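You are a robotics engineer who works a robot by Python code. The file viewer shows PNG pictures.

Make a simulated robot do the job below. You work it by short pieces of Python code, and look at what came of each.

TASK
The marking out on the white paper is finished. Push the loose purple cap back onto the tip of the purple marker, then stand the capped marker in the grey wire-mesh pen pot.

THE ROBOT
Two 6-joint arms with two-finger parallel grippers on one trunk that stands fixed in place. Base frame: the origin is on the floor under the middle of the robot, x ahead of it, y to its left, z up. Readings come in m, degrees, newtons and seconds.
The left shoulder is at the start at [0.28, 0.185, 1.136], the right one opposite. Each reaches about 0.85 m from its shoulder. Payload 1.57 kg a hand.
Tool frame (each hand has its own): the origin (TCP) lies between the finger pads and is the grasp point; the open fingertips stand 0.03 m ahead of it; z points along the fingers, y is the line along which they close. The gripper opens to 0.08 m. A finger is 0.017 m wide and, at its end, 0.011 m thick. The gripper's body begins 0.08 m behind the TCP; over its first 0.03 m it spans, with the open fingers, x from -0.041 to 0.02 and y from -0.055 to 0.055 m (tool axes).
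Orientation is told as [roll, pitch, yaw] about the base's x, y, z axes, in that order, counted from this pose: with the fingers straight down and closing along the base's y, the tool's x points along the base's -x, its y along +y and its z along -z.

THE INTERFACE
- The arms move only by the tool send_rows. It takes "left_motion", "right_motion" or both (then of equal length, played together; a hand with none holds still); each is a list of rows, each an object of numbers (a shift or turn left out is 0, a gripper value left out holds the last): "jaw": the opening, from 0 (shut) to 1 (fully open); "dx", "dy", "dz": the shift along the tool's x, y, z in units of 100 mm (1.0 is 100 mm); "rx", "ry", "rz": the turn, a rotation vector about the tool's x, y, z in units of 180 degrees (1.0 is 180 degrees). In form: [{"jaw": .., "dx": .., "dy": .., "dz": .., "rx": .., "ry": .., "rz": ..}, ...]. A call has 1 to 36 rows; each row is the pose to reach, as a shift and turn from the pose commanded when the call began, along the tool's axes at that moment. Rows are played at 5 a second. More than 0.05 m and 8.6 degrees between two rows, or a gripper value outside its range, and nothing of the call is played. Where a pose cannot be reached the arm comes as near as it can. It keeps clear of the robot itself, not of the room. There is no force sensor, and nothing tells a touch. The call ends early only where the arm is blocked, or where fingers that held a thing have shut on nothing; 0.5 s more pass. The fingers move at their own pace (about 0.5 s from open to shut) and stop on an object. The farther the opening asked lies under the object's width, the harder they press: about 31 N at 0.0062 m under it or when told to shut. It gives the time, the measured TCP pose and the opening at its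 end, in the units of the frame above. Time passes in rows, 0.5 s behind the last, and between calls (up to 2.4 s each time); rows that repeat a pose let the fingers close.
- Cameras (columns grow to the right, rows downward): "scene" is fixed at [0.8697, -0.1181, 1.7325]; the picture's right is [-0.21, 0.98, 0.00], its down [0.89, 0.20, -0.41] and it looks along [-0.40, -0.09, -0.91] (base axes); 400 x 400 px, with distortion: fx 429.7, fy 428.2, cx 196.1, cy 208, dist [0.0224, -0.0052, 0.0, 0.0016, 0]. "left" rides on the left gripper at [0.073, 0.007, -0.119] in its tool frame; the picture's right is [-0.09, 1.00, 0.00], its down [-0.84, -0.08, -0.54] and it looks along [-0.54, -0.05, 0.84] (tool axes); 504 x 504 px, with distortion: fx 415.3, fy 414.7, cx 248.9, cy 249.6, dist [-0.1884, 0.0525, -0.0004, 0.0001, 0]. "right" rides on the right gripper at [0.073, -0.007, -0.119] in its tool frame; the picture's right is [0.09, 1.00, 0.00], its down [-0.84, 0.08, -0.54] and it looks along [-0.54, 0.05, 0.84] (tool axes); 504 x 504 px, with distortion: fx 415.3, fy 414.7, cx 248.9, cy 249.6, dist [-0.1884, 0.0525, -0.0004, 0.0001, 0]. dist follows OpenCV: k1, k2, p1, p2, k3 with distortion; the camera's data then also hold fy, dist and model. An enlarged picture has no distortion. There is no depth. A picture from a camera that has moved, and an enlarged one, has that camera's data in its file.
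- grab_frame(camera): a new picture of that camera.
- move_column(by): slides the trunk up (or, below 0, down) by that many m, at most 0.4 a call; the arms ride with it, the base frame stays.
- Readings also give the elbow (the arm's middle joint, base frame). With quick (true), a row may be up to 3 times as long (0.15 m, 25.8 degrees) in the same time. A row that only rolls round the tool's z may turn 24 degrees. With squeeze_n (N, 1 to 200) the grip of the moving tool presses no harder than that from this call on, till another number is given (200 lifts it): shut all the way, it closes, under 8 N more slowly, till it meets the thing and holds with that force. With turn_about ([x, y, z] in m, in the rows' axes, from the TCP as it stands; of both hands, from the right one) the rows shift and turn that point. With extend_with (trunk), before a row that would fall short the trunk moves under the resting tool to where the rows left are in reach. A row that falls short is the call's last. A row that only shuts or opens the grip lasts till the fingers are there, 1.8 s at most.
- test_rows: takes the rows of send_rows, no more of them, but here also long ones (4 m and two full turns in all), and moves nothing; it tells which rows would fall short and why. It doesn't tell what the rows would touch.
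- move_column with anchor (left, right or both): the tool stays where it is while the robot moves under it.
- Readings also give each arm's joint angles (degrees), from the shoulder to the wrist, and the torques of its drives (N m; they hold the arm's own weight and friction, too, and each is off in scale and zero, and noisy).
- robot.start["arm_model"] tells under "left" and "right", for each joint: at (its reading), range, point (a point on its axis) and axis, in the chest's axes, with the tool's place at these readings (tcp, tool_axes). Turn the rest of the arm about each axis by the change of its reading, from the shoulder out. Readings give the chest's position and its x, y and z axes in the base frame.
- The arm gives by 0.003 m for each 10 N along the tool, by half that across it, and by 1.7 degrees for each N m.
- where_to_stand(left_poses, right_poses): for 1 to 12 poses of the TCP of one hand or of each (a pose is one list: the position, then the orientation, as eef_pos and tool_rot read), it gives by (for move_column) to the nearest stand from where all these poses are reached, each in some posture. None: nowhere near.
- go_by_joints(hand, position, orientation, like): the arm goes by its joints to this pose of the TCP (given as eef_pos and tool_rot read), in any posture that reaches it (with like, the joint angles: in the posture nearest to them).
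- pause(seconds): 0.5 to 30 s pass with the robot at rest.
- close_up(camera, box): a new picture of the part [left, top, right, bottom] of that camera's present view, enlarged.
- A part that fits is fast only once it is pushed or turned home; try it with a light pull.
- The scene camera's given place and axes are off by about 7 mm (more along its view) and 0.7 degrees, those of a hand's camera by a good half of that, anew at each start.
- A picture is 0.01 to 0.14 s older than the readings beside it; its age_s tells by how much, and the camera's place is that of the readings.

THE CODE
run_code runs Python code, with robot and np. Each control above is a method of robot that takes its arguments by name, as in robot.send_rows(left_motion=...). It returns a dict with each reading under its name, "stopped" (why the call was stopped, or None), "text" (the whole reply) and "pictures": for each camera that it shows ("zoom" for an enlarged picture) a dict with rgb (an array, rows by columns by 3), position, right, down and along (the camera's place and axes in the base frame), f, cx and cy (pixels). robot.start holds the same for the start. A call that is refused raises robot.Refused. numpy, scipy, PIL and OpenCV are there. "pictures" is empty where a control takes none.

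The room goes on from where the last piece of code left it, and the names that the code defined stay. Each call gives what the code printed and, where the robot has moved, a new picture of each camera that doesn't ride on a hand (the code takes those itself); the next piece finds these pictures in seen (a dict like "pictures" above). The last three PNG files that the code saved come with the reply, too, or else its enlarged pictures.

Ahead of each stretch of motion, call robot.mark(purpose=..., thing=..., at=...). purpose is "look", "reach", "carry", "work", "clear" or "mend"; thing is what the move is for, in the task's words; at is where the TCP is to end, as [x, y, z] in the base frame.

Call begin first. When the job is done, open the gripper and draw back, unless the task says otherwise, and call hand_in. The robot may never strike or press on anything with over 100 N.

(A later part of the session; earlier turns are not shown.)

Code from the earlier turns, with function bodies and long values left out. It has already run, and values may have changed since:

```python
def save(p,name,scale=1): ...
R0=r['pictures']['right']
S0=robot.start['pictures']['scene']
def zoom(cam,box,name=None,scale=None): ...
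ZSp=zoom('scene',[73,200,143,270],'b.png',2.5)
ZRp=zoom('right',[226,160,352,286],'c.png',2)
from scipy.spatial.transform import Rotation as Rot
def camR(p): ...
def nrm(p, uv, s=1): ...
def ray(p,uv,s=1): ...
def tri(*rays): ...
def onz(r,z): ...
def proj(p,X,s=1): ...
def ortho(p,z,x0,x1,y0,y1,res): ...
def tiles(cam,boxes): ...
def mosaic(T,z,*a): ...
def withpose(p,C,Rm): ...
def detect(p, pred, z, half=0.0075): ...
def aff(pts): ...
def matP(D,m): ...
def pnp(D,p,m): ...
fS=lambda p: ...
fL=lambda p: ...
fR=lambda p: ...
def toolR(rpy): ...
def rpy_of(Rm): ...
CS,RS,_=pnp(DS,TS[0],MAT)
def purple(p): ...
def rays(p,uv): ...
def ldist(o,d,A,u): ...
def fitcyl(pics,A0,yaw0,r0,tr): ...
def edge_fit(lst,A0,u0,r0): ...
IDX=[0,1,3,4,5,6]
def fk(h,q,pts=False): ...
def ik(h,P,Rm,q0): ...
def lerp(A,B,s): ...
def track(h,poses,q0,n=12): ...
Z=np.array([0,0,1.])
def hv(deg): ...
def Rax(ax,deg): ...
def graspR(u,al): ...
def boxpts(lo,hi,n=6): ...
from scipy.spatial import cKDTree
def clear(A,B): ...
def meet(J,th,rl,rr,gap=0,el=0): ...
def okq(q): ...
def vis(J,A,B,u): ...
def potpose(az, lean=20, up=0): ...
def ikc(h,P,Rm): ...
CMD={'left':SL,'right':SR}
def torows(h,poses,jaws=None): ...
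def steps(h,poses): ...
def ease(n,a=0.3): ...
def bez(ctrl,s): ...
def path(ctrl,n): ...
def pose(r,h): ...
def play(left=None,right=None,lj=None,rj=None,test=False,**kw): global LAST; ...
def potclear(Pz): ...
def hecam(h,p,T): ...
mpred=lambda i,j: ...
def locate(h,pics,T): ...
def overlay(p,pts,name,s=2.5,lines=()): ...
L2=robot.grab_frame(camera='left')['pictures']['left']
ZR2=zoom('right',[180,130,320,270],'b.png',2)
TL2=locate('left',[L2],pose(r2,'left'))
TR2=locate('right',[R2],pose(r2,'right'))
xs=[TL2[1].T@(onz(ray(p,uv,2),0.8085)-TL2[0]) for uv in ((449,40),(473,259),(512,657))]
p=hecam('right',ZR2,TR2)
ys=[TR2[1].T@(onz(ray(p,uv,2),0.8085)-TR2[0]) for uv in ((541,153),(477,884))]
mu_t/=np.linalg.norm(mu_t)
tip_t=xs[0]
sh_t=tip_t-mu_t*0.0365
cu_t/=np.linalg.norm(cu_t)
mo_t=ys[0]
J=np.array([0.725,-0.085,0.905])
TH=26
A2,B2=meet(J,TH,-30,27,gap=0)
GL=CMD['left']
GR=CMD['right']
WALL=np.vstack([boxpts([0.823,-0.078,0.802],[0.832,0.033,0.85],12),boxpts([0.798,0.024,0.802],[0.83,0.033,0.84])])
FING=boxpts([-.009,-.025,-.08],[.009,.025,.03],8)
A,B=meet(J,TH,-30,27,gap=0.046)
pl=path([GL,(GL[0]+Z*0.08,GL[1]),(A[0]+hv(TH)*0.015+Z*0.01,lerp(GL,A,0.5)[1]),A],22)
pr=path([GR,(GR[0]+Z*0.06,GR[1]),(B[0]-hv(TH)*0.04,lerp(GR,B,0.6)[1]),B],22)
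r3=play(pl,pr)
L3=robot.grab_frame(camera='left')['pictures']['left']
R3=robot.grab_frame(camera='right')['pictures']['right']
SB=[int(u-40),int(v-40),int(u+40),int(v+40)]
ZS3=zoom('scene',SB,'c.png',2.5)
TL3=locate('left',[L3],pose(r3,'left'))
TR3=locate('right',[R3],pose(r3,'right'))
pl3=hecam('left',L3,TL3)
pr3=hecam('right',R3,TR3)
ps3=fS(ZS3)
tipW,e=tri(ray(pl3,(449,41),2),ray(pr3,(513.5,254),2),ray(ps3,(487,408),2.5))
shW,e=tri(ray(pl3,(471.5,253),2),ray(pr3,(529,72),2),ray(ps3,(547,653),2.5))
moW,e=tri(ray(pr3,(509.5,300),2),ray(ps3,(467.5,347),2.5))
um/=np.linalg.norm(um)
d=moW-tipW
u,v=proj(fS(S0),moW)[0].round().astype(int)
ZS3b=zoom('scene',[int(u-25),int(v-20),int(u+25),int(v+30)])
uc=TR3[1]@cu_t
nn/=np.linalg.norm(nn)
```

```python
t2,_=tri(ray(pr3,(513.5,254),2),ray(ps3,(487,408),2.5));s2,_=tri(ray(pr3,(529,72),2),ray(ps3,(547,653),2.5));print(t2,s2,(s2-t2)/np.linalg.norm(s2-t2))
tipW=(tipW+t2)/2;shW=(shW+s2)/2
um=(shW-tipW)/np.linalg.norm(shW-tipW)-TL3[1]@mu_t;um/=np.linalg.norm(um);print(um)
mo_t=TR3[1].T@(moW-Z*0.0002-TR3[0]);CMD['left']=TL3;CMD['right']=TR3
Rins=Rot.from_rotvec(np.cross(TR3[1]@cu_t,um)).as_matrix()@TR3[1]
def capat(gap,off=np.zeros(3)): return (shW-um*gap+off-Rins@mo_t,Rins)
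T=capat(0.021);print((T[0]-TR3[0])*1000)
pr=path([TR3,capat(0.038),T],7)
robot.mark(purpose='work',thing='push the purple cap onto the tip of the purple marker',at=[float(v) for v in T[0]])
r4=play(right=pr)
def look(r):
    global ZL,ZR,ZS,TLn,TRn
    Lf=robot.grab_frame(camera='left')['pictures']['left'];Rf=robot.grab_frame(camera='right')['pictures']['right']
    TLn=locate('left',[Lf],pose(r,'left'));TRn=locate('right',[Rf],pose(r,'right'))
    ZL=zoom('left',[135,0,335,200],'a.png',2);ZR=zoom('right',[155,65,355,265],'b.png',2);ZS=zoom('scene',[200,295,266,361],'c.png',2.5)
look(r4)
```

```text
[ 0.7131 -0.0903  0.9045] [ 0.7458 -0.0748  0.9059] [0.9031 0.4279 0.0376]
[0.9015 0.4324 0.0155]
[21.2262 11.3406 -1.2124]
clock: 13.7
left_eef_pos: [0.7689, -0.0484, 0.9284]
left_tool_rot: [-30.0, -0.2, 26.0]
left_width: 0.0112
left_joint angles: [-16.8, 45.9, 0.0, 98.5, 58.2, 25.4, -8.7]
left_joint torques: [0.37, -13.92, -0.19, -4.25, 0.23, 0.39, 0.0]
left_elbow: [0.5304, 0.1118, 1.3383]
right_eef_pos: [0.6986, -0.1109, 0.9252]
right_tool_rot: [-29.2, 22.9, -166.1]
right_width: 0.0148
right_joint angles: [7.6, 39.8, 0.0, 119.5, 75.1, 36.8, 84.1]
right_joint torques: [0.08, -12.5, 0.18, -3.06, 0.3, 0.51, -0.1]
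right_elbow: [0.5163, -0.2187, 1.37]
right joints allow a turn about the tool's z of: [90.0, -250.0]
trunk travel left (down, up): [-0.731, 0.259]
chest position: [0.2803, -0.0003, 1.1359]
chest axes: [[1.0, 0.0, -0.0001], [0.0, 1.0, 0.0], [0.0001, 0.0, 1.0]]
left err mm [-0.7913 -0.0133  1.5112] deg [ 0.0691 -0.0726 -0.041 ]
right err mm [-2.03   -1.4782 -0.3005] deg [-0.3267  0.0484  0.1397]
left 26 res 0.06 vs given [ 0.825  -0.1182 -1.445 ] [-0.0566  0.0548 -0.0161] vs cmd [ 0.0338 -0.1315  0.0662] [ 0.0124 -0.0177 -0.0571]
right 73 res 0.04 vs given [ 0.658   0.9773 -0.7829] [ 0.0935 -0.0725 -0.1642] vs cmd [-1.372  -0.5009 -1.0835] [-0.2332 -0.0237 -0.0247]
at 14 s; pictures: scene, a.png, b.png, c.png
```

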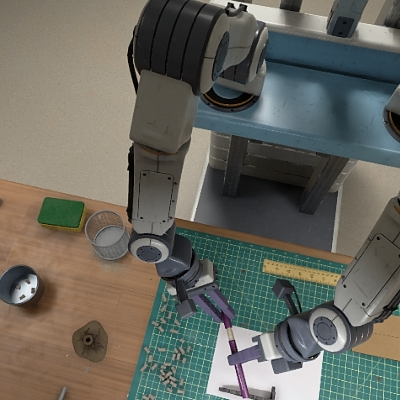

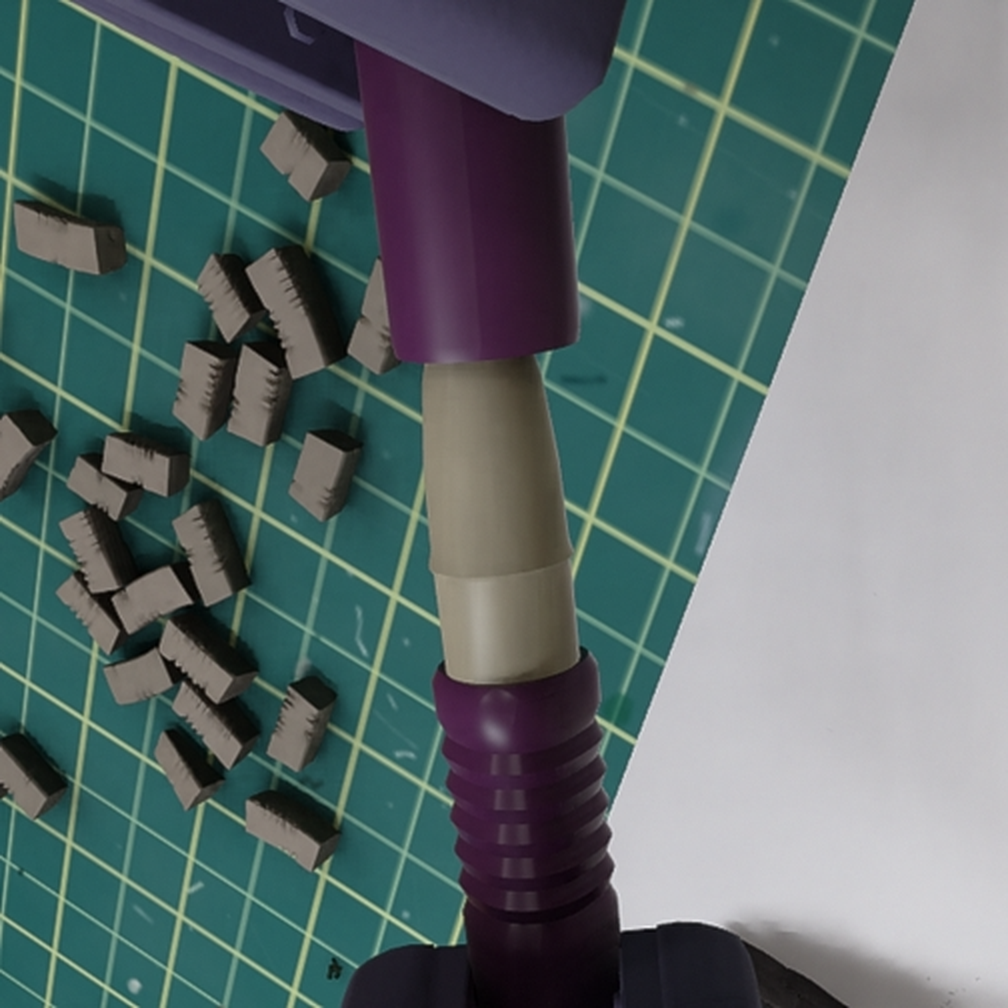

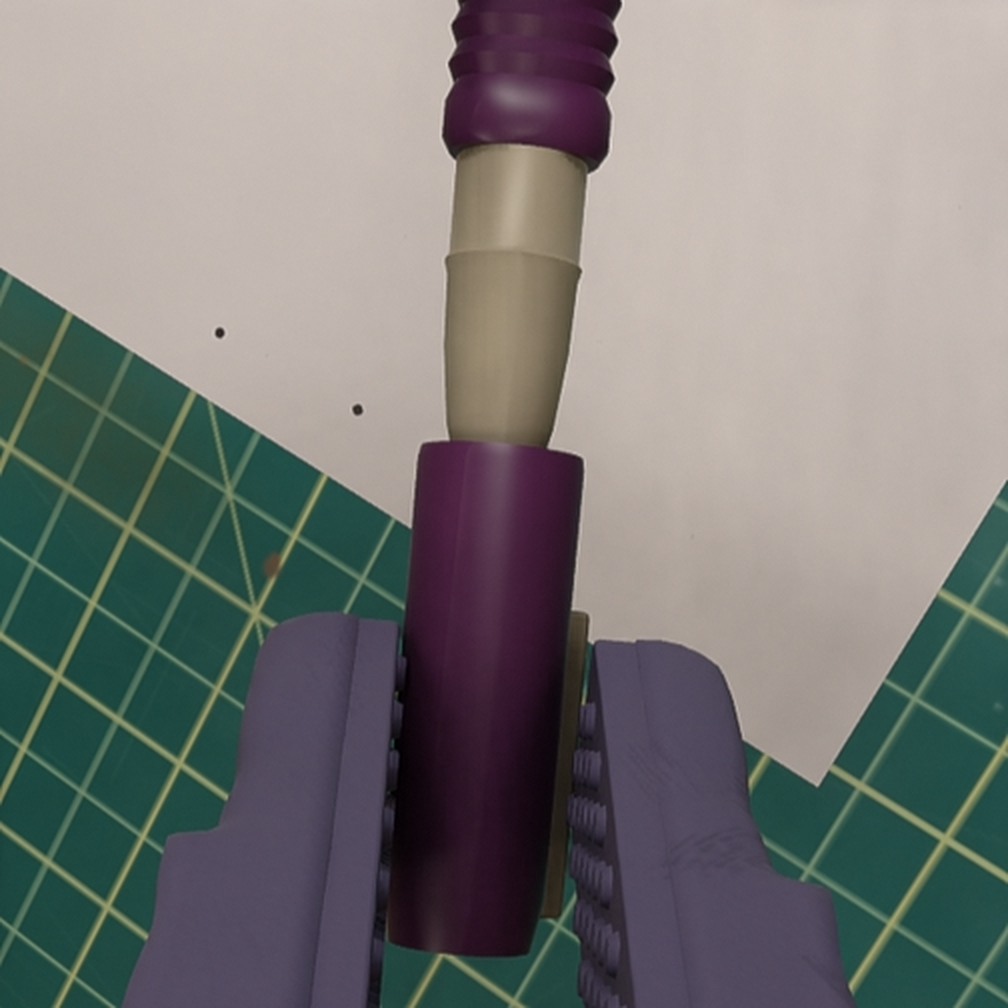

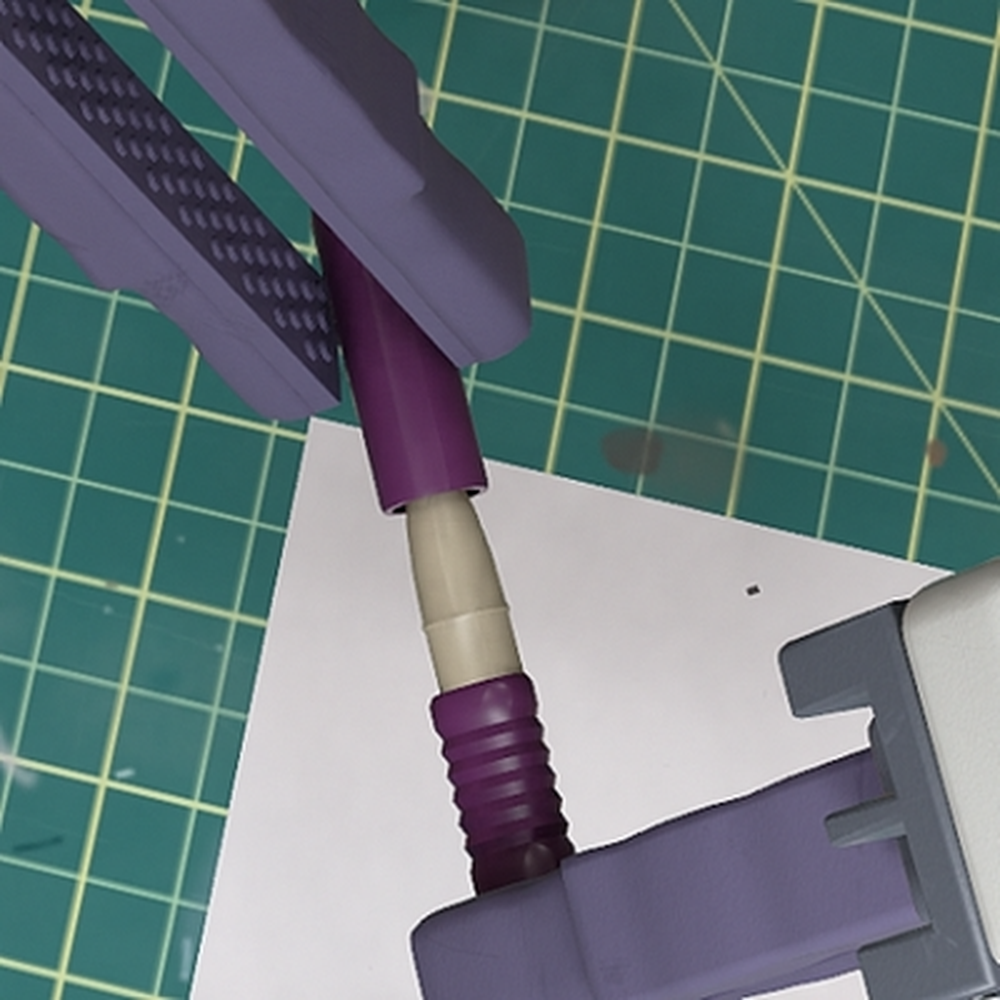

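```python
def jac(h,q):
    Jm=np.zeros((6,6));p0,R0_=fk(h,q)
    for c,k in enumerate(IDX):
        q2=np.array(q,float);q2[k]+=0.01;p,r=fk(h,q2);Jm[:3,c]=(p-p0)/np.radians(0.01);Jm[3:,c]=Rot.from_matrix(r@R0_.T).as_rotvec()/np.radians(0.01)
    return Jm
def force(h,r,r0):
    q=r[h+'_joint angles'];Jm=jac(h,q);dt=(np.array(r[h+'_joint torques'])-np.array(r0[h+'_joint torques']))[IDX]
    arm=shW-np.array(r[h+'_eef_pos']);Jp=Jm[:3]+np.cross(Jm[3:].T,arm).T
    F=np.linalg.lstsq(Jp.T,dt,rcond=None)[0];print(h,'force exerted',F.round(1),'axial %.1f'%(F@um))
off=Z*0.0006
T=capat(-0.007,off)
pr=path([CMD['right'],capat(0.012,off),capat(0.0,off),T],10)
robot.mark(purpose='work',thing='press the purple cap home on the purple marker',at=[float(v) for v in T[0]])
r5=play(right=pr)
force('left',r5,r4);force('right',r5,r4)
look(r5)
```

```text
clock: 15.9
left_eef_pos: [0.7726, -0.0473, 0.9276]
left_tool_rot: [-30.0, -0.7, 26.2]
left_width: 0.0112
left_joint angles: [-16.8, 46.0, 0.0, 98.3, 58.2, 25.0, -8.7]
left_joint torques: [-3.91, -13.63, -0.17, -2.03, 0.2, 3.19, 0.06]
left_elbow: [0.5304, 0.1118, 1.3383]
right_eef_pos: [0.7225, -0.0999, 0.9266]
right_tool_rot: [-29.2, 22.9, -165.8]
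right_width: 0.0148
right_joint angles: [5.6, 41.5, 0.0, 114.0, 71.4, 37.2, 90.6]
right_joint torques: [-1.06, -14.32, 0.06, -6.09, 1.2, 0.38, 0.05]
right_elbow: [0.5206, -0.2098, 1.3563]
right joints allow a turn about the tool's z of: [80.0, -260.0]
trunk travel left (down, up): [-0.731, 0.259]
chest position: [0.2803, -0.0003, 1.1359]
chest axes: [[1.0, 0.0, -0.0001], [0.0, 1.0, 0.0], [0.0001, 0.0, 1.0]]
left err mm [2.9087 1.0867 0.7112] deg [ 0.2893 -0.5214  0.1591]
right err mm [-3.3732 -2.5859  0.0652] deg [-0.3268  0.0475  0.4397]
left force exerted [-8.7 -4.5  2.7] axial -9.8
right force exerted [6.9 3.8 0.5] axial 7.9
left 24 res 0.06 vs given [-0.1362  0.2481 -0.441 ] [-0.0958  0.0088  0.0289] vs cmd [2.7725 1.3347 0.2702] [ 0.1936 -0.5124  0.1885]
right 59 res 0.04 vs given [ 0.1323  0.8676 -0.8936] [ 0.0336  0.1647 -0.1632] vs cmd [-3.2408 -1.7183 -0.8284] [-0.2925  0.2125  0.277 ]
at 16 s; pictures: scene, a.png, b.png, c.png
```

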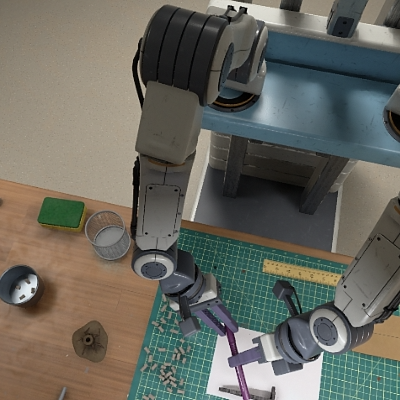

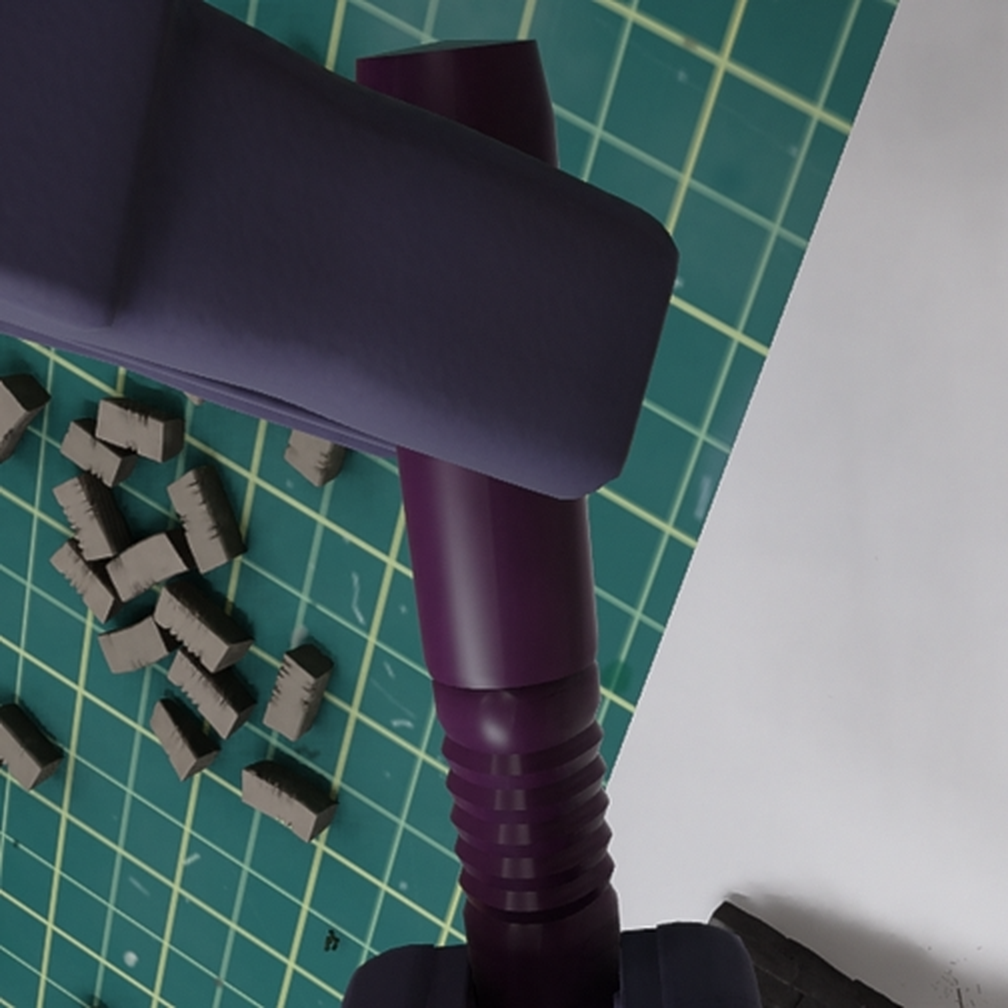

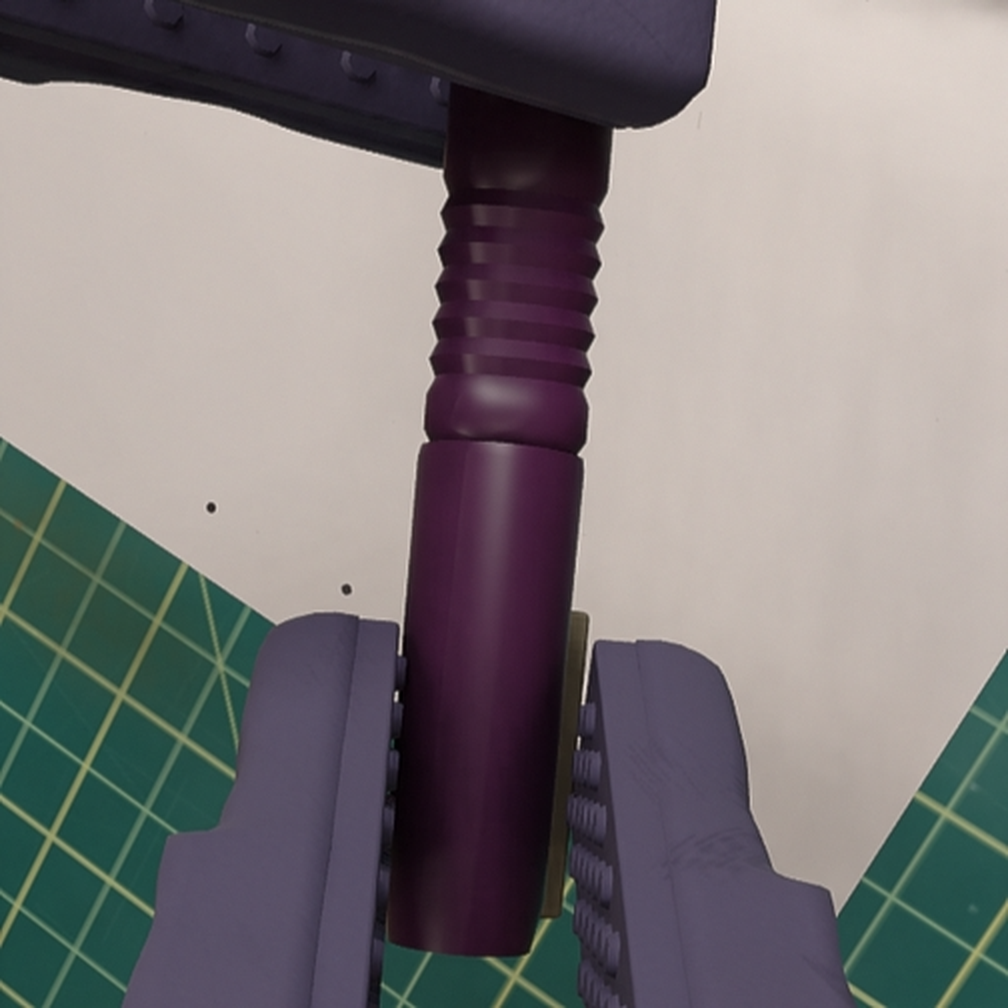

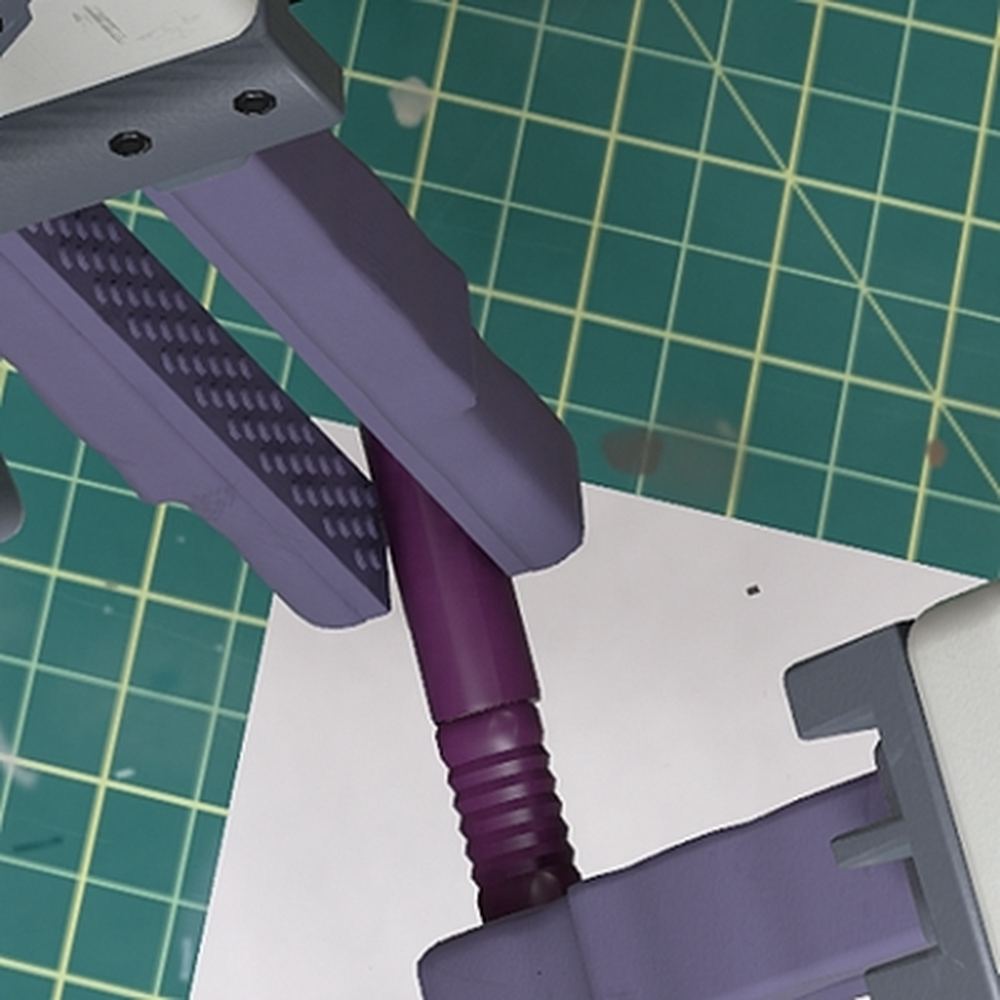

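```python
ZR5=ZR;ZL5=ZL
T=capat(0.003,off)
robot.mark(purpose='work',thing='check the purple cap with a light pull',at=[float(v) for v in T[0]])
r6=play(right=path([CMD['right'],T],5))
force('left',r6,r4);force('right',r6,r4)
look(r6)
print('gap mm',((TLn[0]+TLn[1]@(TL3[1].T@(shW-TL3[0])))-(TRn[0]+TRn[1]@mo_t))@um*1000)
```

```text
clock: 17.0
left_eef_pos: [0.7676, -0.0495, 0.9272]
left_tool_rot: [-29.8, 0.1, 25.8]
left_width: 0.0112
left_joint angles: [-17.0, 45.9, 0.0, 98.4, 57.5, 25.7, -7.9]
left_joint torques: [2.1, -15.0, -0.2, -5.26, 0.24, -0.48, 0.09]
left_elbow: [0.53, 0.1091, 1.3408]
right_eef_pos: [0.7168, -0.1016, 0.925]
right_tool_rot: [-29.3, 23.0, -166.3]
right_width: 0.0147
right_joint angles: [6.1, 41.1, 0.0, 115.6, 73.1, 37.0, 88.4]
right_joint torques: [1.46, -13.04, 0.11, -1.5, -0.1, 0.16, -0.14]
right_elbow: [0.5175, -0.2097, 1.3615]
right joints allow a turn about the tool's z of: [80.0, -260.0]
trunk travel left (down, up): [-0.731, 0.259]
chest position: [0.2803, -0.0003, 1.1359]
chest axes: [[1.0, 0.0, -0.0001], [0.0, 1.0, 0.0], [0.0001, 0.0, 1.0]]
left err mm [-2.0913 -1.1133  0.3112] deg [ 0.1177  0.2846 -0.2411]
right err mm [-0.0577  0.0383 -1.3797] deg [-0.2134 -0.0265 -0.0215]
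left force exerted [2.5 2.4 1.3] axial 3.3
right force exerted [-5.1 -4.4  3.2] axial -6.4
left 24 res 0.05 vs given [ 0.5237 -0.2379 -0.4989] [-0.0004 -0.0615  0.0256] vs cmd [-1.5676 -1.3513 -0.1877] [ 0.1173  0.2231 -0.2154]
right 60 res 0.04 vs given [0.8589 0.3492 0.5018] [ 0.0198 -0.0069 -0.035 ] vs cmd [ 0.8011  0.3875 -0.8779] [-0.1937 -0.0333 -0.0565]
gap mm 0.017275000384479967
at 17 s; pictures: scene, a.png, b.png, c.png
```

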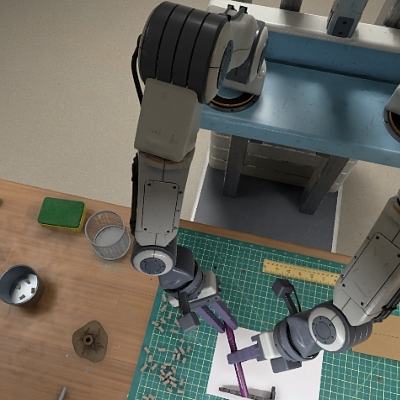

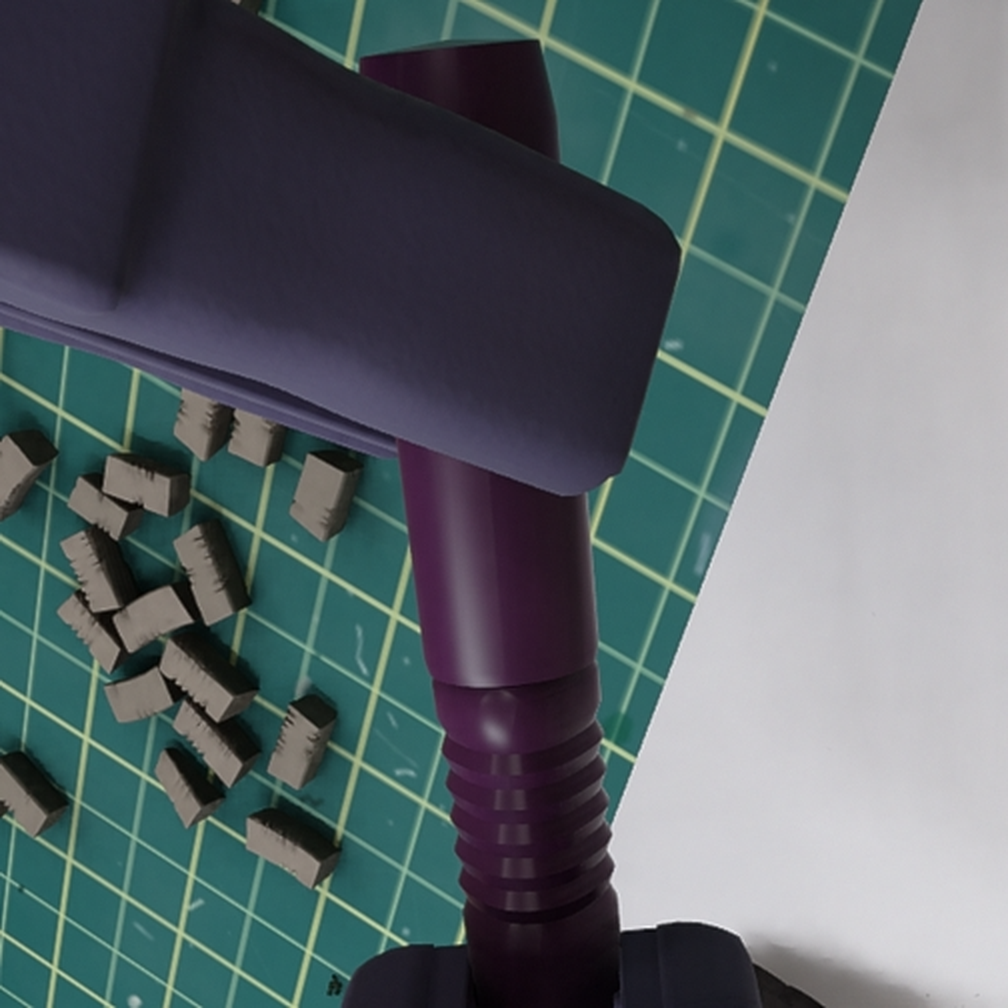

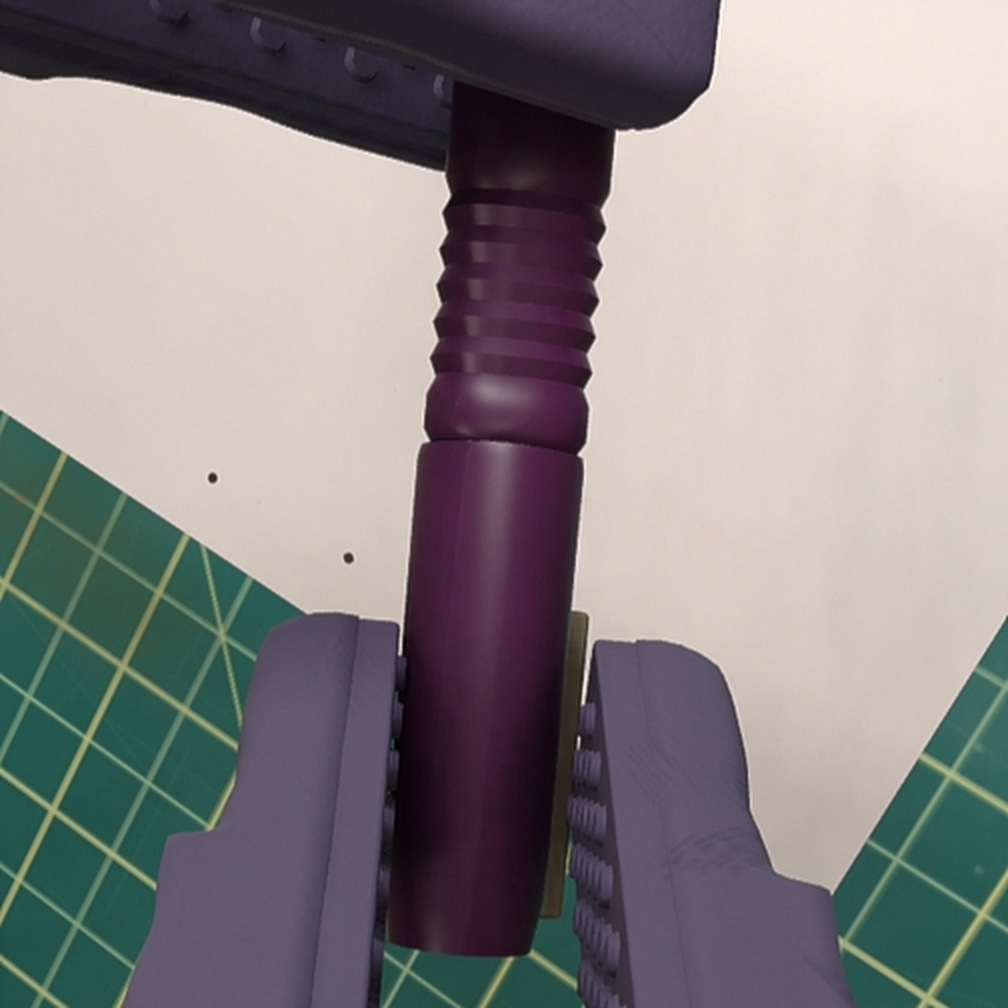

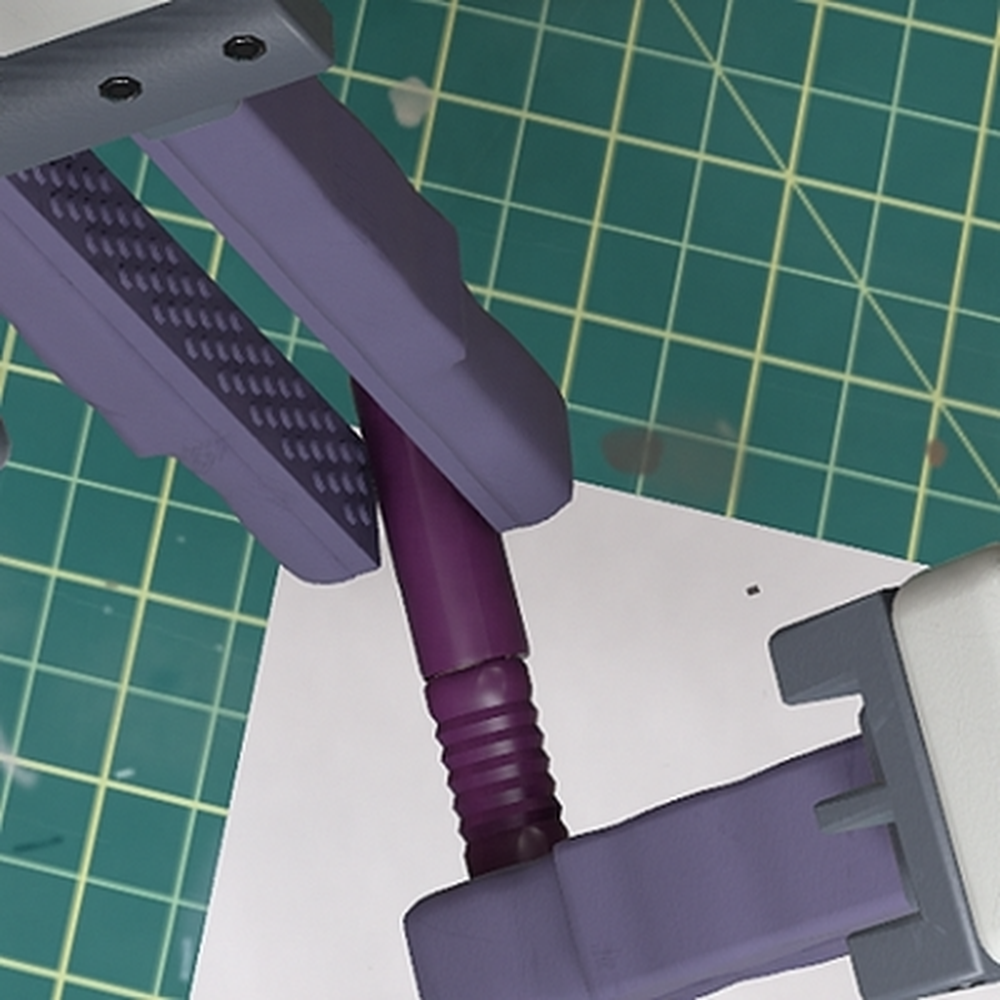

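```python
C0=CMD['left'];endL=(np.array([0.70,0.10,1.06]),toolR([0,0,15]))
pl=[C0]*2+path([C0,(C0[0]-C0[1][:,2]*0.06,C0[1]),(C0[0]-C0[1][:,2]*0.12,C0[1]),endL],12)
print(min(clear(a,CMD['right']) for a in pl),steps('left',pl),[ikc('left',*a).round() for a in pl[::4]])
robot.mark(purpose='clear',thing='purple marker (left hand lets go)',at=[float(v) for v in endL[0]])
r7=play(left=pl,lj=[0.35,0.5]+[None]*12)
R7=robot.grab_frame(camera='right')['pictures']['right'];L7=robot.grab_frame(camera='left')['pictures']['left']
TR7=locate('right',[R7],pose(r7,'right'));TL7=locate('left',[L7],pose(r7,'left'))
ax=[TR7[0]+TR7[1]@(mo_t+cu_t*s) for s in (-0.04,0,0.0985)]
overlay(hecam('right',R7,TR7),ax,'a.png',2);overlay(hecam('left',L7,TL7),ax,'b.png',2)
ZS7=zoom('scene',[190,300,290,400]);overlay(fS(ZS7),ax,'c.png',lines=[ax])
```

```text
0.035048658424146534 (np.float64(0.028981784138729563), np.float64(6.859073774599646)) [array([-17.,  46.,   0.,  99.,  59.,  25.,  -9.]), array([-15.,  42.,   0., 101.,  55.,  27.,  -7.]), array([-12.,  30.,   0., 104.,  32.,  36.,  11.]), array([-11.,  24.,   0., 100.,   2.,  54.,  26.])]
clock: 20.8
left_eef_pos: [0.6993, 0.099, 1.0619]
left_tool_rot: [0.2, 0.0, 14.9]
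left_width: 0.0401
left_joint angles: [-11.6, 24.3, 0.0, 99.7, -0.2, 56.0, 26.7]
left_joint torques: [-0.16, -10.5, -0.15, -5.38, -0.02, 0.4, 0.02]
left_elbow: [0.4446, 0.153, 1.4194]
right_eef_pos: [0.7171, -0.1018, 0.9256]
right_tool_rot: [-29.1, 23.0, -166.2]
right_width: 0.0147
right_joint angles: [6.2, 40.9, 0.0, 115.8, 73.0, 37.0, 88.3]
right_joint torques: [0.52, -13.53, 0.11, -3.04, 0.24, 0.59, -0.09]
right_elbow: [0.52, -0.2117, 1.3634]
left joints allow a turn about the tool's z of: [200.0, -140.0]
trunk travel left (down, up): [-0.731, 0.259]
chest position: [0.2803, -0.0004, 1.1359]
chest axes: [[1.0, 0.0, -0.0001], [0.0, 1.0, 0.0001], [0.0001, -0.0001, 1.0]]
left err mm [-0.7 -1.   1.9] deg [ 0.1932  0.0516 -0.1   ]
right err mm [ 0.2423 -0.1617 -0.7797] deg [-0.3923 -0.0703  0.0003]
right 69 res 0.04 vs given [-0.7188 -0.336   0.1505] [ 0.1576  0.0295 -0.0416] vs cmd [-0.4766 -0.4977 -0.6292] [-0.2347 -0.0407 -0.0413]
left 106 res 0.07 vs given [ 0.8872  0.3555 -0.4377] [-0.0571 -0.0489  0.0646] vs cmd [ 0.1872 -0.6445  1.4623] [ 0.1361  0.0027 -0.0353]
at 21 s; pictures: scene, a.png, b.png, c.png
```

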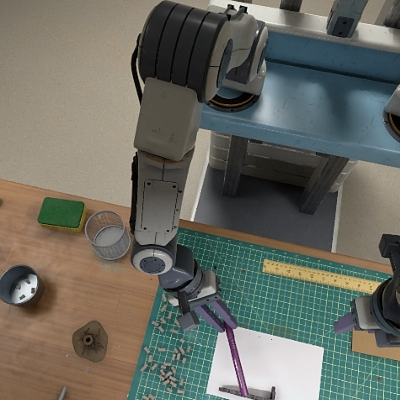

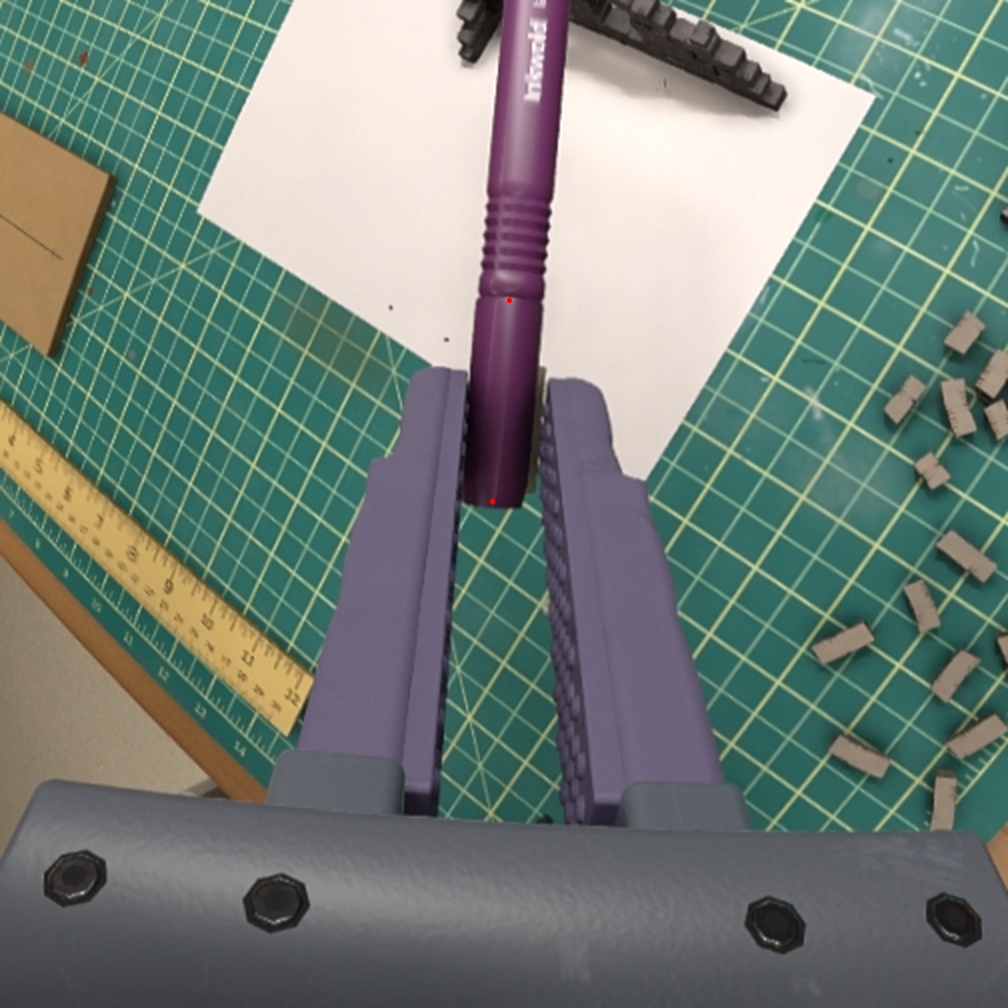

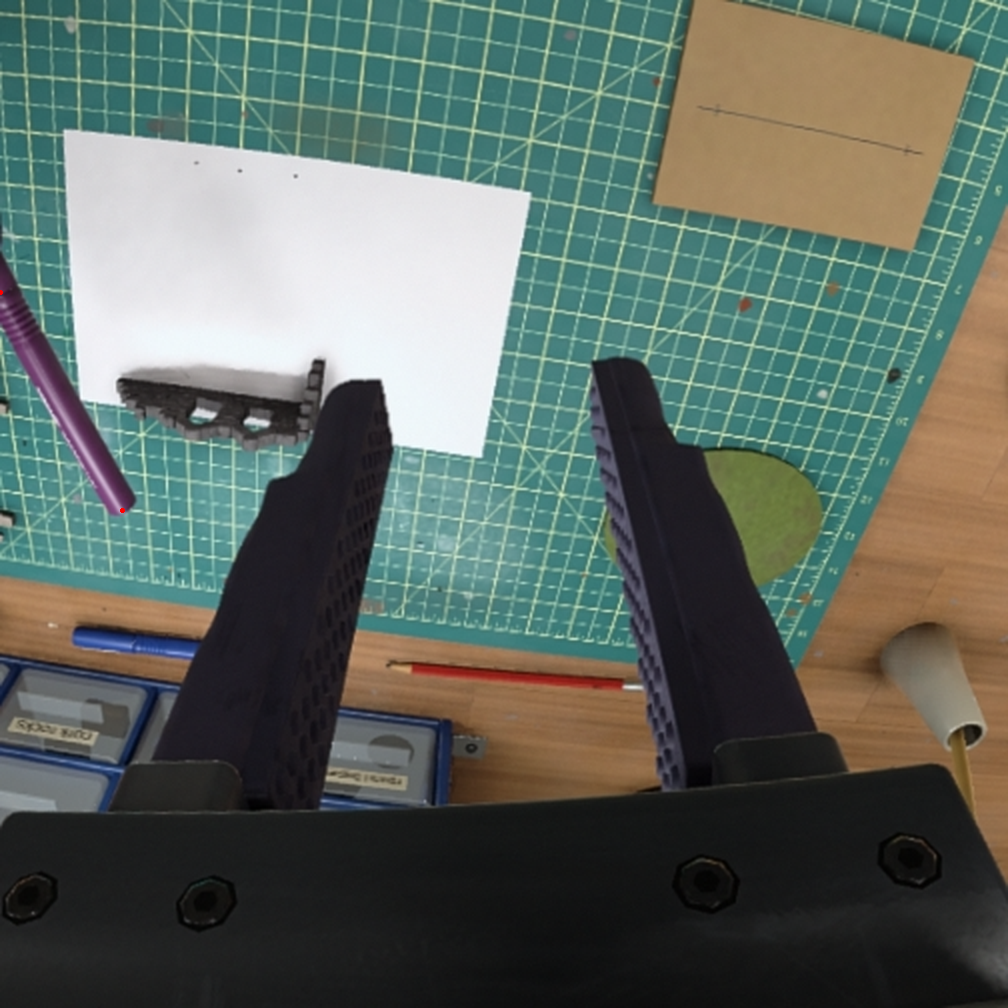

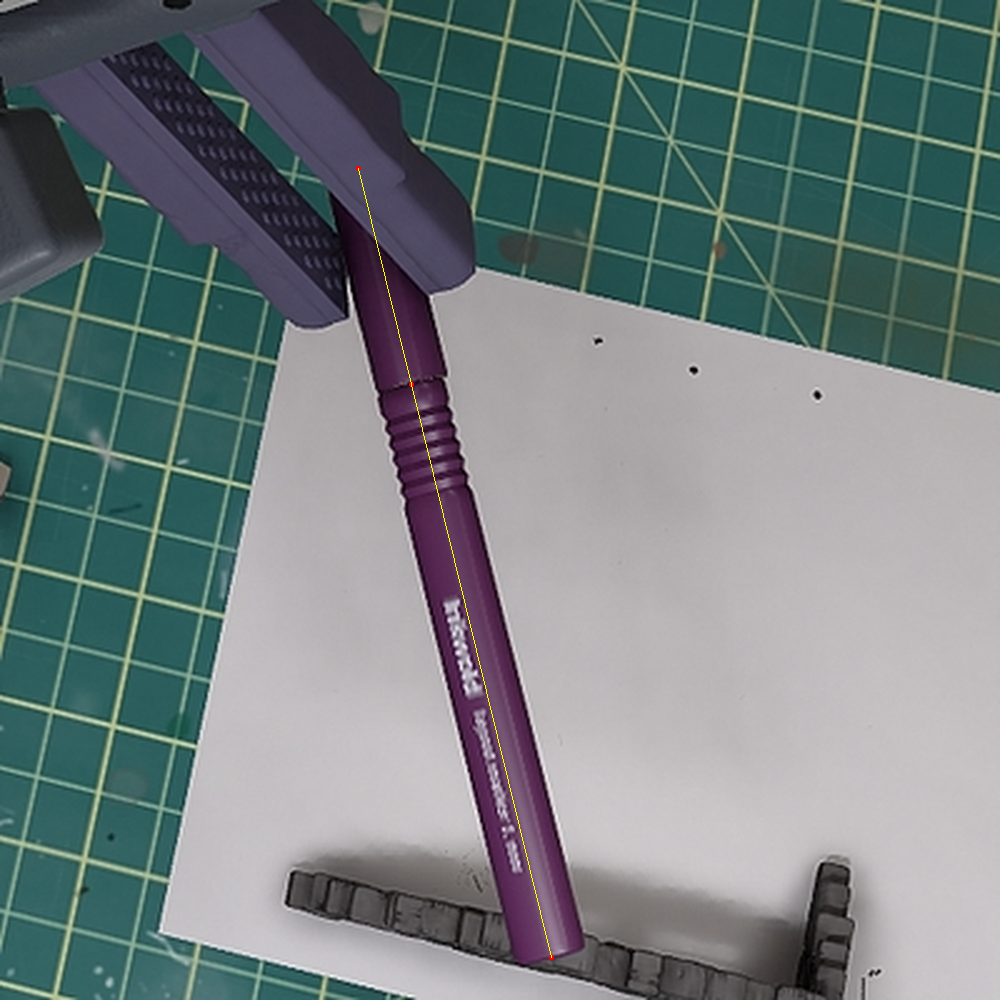

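```python
print(tri(ray(fS(ZSp),(456,405),2.5),ray(fR(ZRp),(500,640),2)),tri(ray(fS(ZSp),(558,605),2.5),ray(fR(ZRp),(458,354),2)))
print('table',tri(ray(fS(ZSp),(966,258),2.5),ray(fR(R0),(657,296),2)),tri(ray(fS(ZSp),(969,425),2.5),ray(fR(ZRp),(833,92),2)))
CMD['right']=TR7
POT=np.array([0.5858,-0.3719,0.802]);AZ=-130
F=potpose(AZ,20,0.0)
ctrl=[TR7,(TR7[0]+np.array([-0.01,-0.03,0.12]),lerp(TR7,F,0.25)[1]),(F[0]+np.array([0.03,0.07,0.22]),lerp(TR7,F,0.85)[1]),(F[0]+np.array([0,0,0.19]),F[1]),(F[0]+Z*0.12,F[1]),F]
pr=path(ctrl,28)
for b in pr:
    mk=b[0]+np.array([mo_t+cu_t*s for s in np.linspace(-0.04,0.0985,60)])@b[1].T
    rr=np.linalg.norm(mk[:,:2]-POT[:2],axis=1);d=np.hypot(abs(rr-0.039),np.clip(mk[:,2]-0.895,0,None)).min()-0.0085
    print(ikc('right',*b).round(),'foot',mk[-1],'marker-pot %.3f hand-pot %.3f left %.3f'%(d,potclear(b),clear(CMD['left'],b)))
play(right=pr,test=True)
```

```text
(array([ 0.5858, -0.3719,  0.8934]), [0.0004, 0.0004]) (array([ 0.5858, -0.3718,  0.8063]), [0.0004, 0.0004])
table (array([ 0.511 , -0.3277,  0.7988]), [0.0002, 0.0002]) (array([ 0.5394, -0.3193,  0.7993]), [0.0002, 0.0002])
[  6.  41.   0. 116.  72.  37.  89.] foot [ 0.8311 -0.0342  0.9079] marker-pot 0.255 hand-pot 0.153 left 0.174
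[  6.  40.   0. 115.  69.  37.  92.] foot [ 0.8298 -0.0352  0.9115] marker-pot 0.254 hand-pot 0.157 left 0.171
[  6.  38.   0. 115.  64.  37.  97.] foot [ 0.8272 -0.0374  0.9173] marker-pot 0.250 hand-pot 0.162 left 0.168
[  6.  36.   0. 114.  56.  38. 104.] foot [ 0.8227 -0.0415  0.9249] marker-pot 0.245 hand-pot 0.171 left 0.164
[  6.  34.   0. 112.  47.  40. 113.] foot [ 0.8157 -0.0485  0.9338] marker-pot 0.237 hand-pot 0.182 left 0.162
[  6.  31.   0. 110.  37.  44. 121.] foot [ 0.8052 -0.0596  0.9435] marker-pot 0.227 hand-pot 0.192 left 0.162
[  6.  29.   0. 107.  26.  50. 129.] foot [ 0.7908 -0.0758  0.9533] marker-pot 0.215 hand-pot 0.202 left 0.167
[  6.  27.   0. 104.  17.  56. 134.] foot [ 0.772  -0.0979  0.9627] marker-pot 0.203 hand-pot 0.188 left 0.173
[  6.  25.   0. 101.   8.  64. 137.] foot [ 0.7497 -0.1257  0.9708] marker-pot 0.192 hand-pot 0.177 left 0.183
[  6.  24.   0.  99.   1.  70. 138.] foot [ 0.7265 -0.1559  0.9767] marker-pot 0.186 hand-pot 0.172 left 0.191
[  6.  24.   0.  98.  -6.  75. 138.] foot [ 0.7038 -0.187   0.9806] marker-pot 0.175 hand-pot 0.172 left 0.201
[  7.  23.   0.  98. -12.  78. 138.] foot [ 0.6824 -0.2176  0.9824] marker-pot 0.156 hand-pot 0.173 left 0.206
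[  7.  23.   0.  99. -17.  79. 137.] foot [ 0.6628 -0.2467  0.9819] marker-pot 0.130 hand-pot 0.174 left 0.212
[  8.  23.   0. 100. -22.  80. 137.] foot [ 0.6456 -0.2732  0.979 ] marker-pot 0.105 hand-pot 0.175 left 0.219
[  8.  23.   0. 102. -27.  79. 137.] foot [ 0.6309 -0.2966  0.9735] marker-pot 0.084 hand-pot 0.173 left 0.223
[  9.  24.   0. 104. -30.  78. 137.] foot [ 0.6188 -0.3166  0.9652] marker-pot 0.066 hand-pot 0.168 left 0.223
[ 10.  25.   0. 106. -33.  77. 139.] foot [ 0.6092 -0.3328  0.954 ] marker-pot 0.051 hand-pot 0.160 left 0.222
[ 10.  26.   0. 108. -36.  75. 140.] foot [ 0.6019 -0.3455  0.94  ] marker-pot 0.037 hand-pot 0.147 left 0.222
[ 10.  28.   0. 110. -38.  73. 142.] foot [ 0.5966 -0.3548  0.9232] marker-pot 0.025 hand-pot 0.131 left 0.224
[ 11.  30.   0. 111. -40.  70. 144.] foot [ 0.5931 -0.361   0.9038] marker-pot 0.019 hand-pot 0.113 left 0.226
[ 11.  33.   0. 112. -41.  68. 147.] foot [ 0.5912 -0.3645  0.8842] marker-pot 0.021 hand-pot 0.094 left 0.227
[ 11.  35.   0. 112. -43.  66. 149.] foot [ 0.5903 -0.3662  0.8655] marker-pot 0.023 hand-pot 0.075 left 0.228
[ 11.  38.   0. 112. -44.  64. 151.] foot [ 0.5899 -0.367   0.8485] marker-pot 0.018 hand-pot 0.058 left 0.231
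[ 11.  40.   0. 112. -44.  62. 152.] foot [ 0.5898 -0.3673  0.8338] marker-pot 0.013 hand-pot 0.043 left 0.233
[ 11.  41.   0. 112. -45.  61. 154.] foot [ 0.5897 -0.3674  0.8219] marker-pot 0.009 hand-pot 0.031 left 0.236
[ 11.  43.   0. 112. -45.  60. 154.] foot [ 0.5897 -0.3674  0.8131] marker-pot 0.006 hand-pot 0.023 left 0.237
[ 11.  43.   0. 112. -46.  60. 155.] foot [ 0.5897 -0.3674  0.8078] marker-pot 0.004 hand-pot 0.017 left 0.238
[ 11.  44.   0. 112. -46.  60. 155.] foot [ 0.5897 -0.3674  0.806 ] marker-pot 0.003 hand-pot 0.016 left 0.239
right (np.float64(0.03537859451936538), np.float64(7.7746191189560205))
every row is in reach
at 21 s; pictures: scene
```

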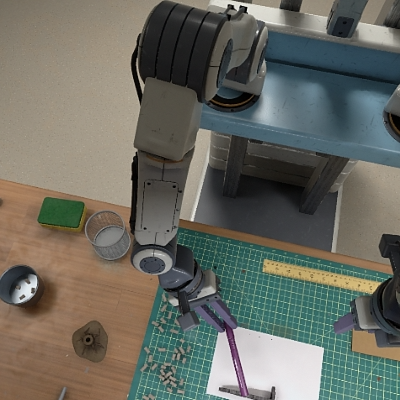

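```python
F=potpose(AZ,20,-0.0015)
ctrl=[TR7,(TR7[0]+np.array([-0.01,-0.03,0.12]),lerp(TR7,F,0.25)[1]),(F[0]+np.array([0.03,0.07,0.22]),lerp(TR7,F,0.85)[1]),(F[0]+np.array([0,0,0.19]),F[1]),(F[0]+Z*0.12,F[1]),F]
robot.mark(purpose='carry',thing='capped purple marker into the grey wire-mesh pen pot',at=[float(v) for v in F[0]])
r8=play(right=path(ctrl,28))
T8=pose(r8,'right');ax=[T8[0]+T8[1]@(mo_t+cu_t*s) for s in (-0.04,0,0.0985)];print(ax)
R8=robot.grab_frame(camera='right')['pictures']['right'];overlay(hecam('right',R8,T8),ax,'a.png',2)
ZS8=zoom('scene',[63,180,153,270]);overlay(fS(ZS8),ax,'b.png')
```

```text
clock: 26.7
left_eef_pos: [0.6991, 0.0989, 1.0619]
left_tool_rot: [0.1, 0.0, 14.9]
left_width: 0.0401
left_joint angles: [-11.7, 24.3, 0.0, 99.7, -0.2, 56.0, 26.7]
left_joint torques: [0.17, -10.49, -0.15, -5.03, 0.08, 0.17, -0.02]
left_elbow: [0.4446, 0.153, 1.4194]
right_eef_pos: [0.5742, -0.3845, 0.939]
right_tool_rot: [-0.1, -44.9, -129.8]
right_width: 0.0147
right_joint angles: [11.2, 43.6, 0.0, 112.0, -45.8, 59.6, 155.0]
right_joint torques: [0.26, -11.55, 0.11, -2.16, -0.02, -0.3, -0.01]
right_elbow: [0.5245, -0.2321, 1.3474]
right joints allow a turn about the tool's z of: [10.0, -320.0]
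trunk travel left (down, up): [-0.731, 0.259]
chest position: [0.2801, -0.0003, 1.1361]
chest axes: [[1.0, 0.0, 0.0001], [0.0, 1.0, -0.0001], [-0.0001, 0.0001, 1.0]]
left err mm [-0.9 -1.1  1.9] deg [ 0.0966  0.0258 -0.1   ]
right err mm [-1.5554  0.9569  1.322 ] deg [ 0.1221 -0.0099  0.1294]
[array([ 0.5577, -0.4026,  0.9359]), array([ 0.5665, -0.3921,  0.8984]), array([ 0.5881, -0.3661,  0.8059])]
at 27 s; pictures: scene, a.png, b.png
```

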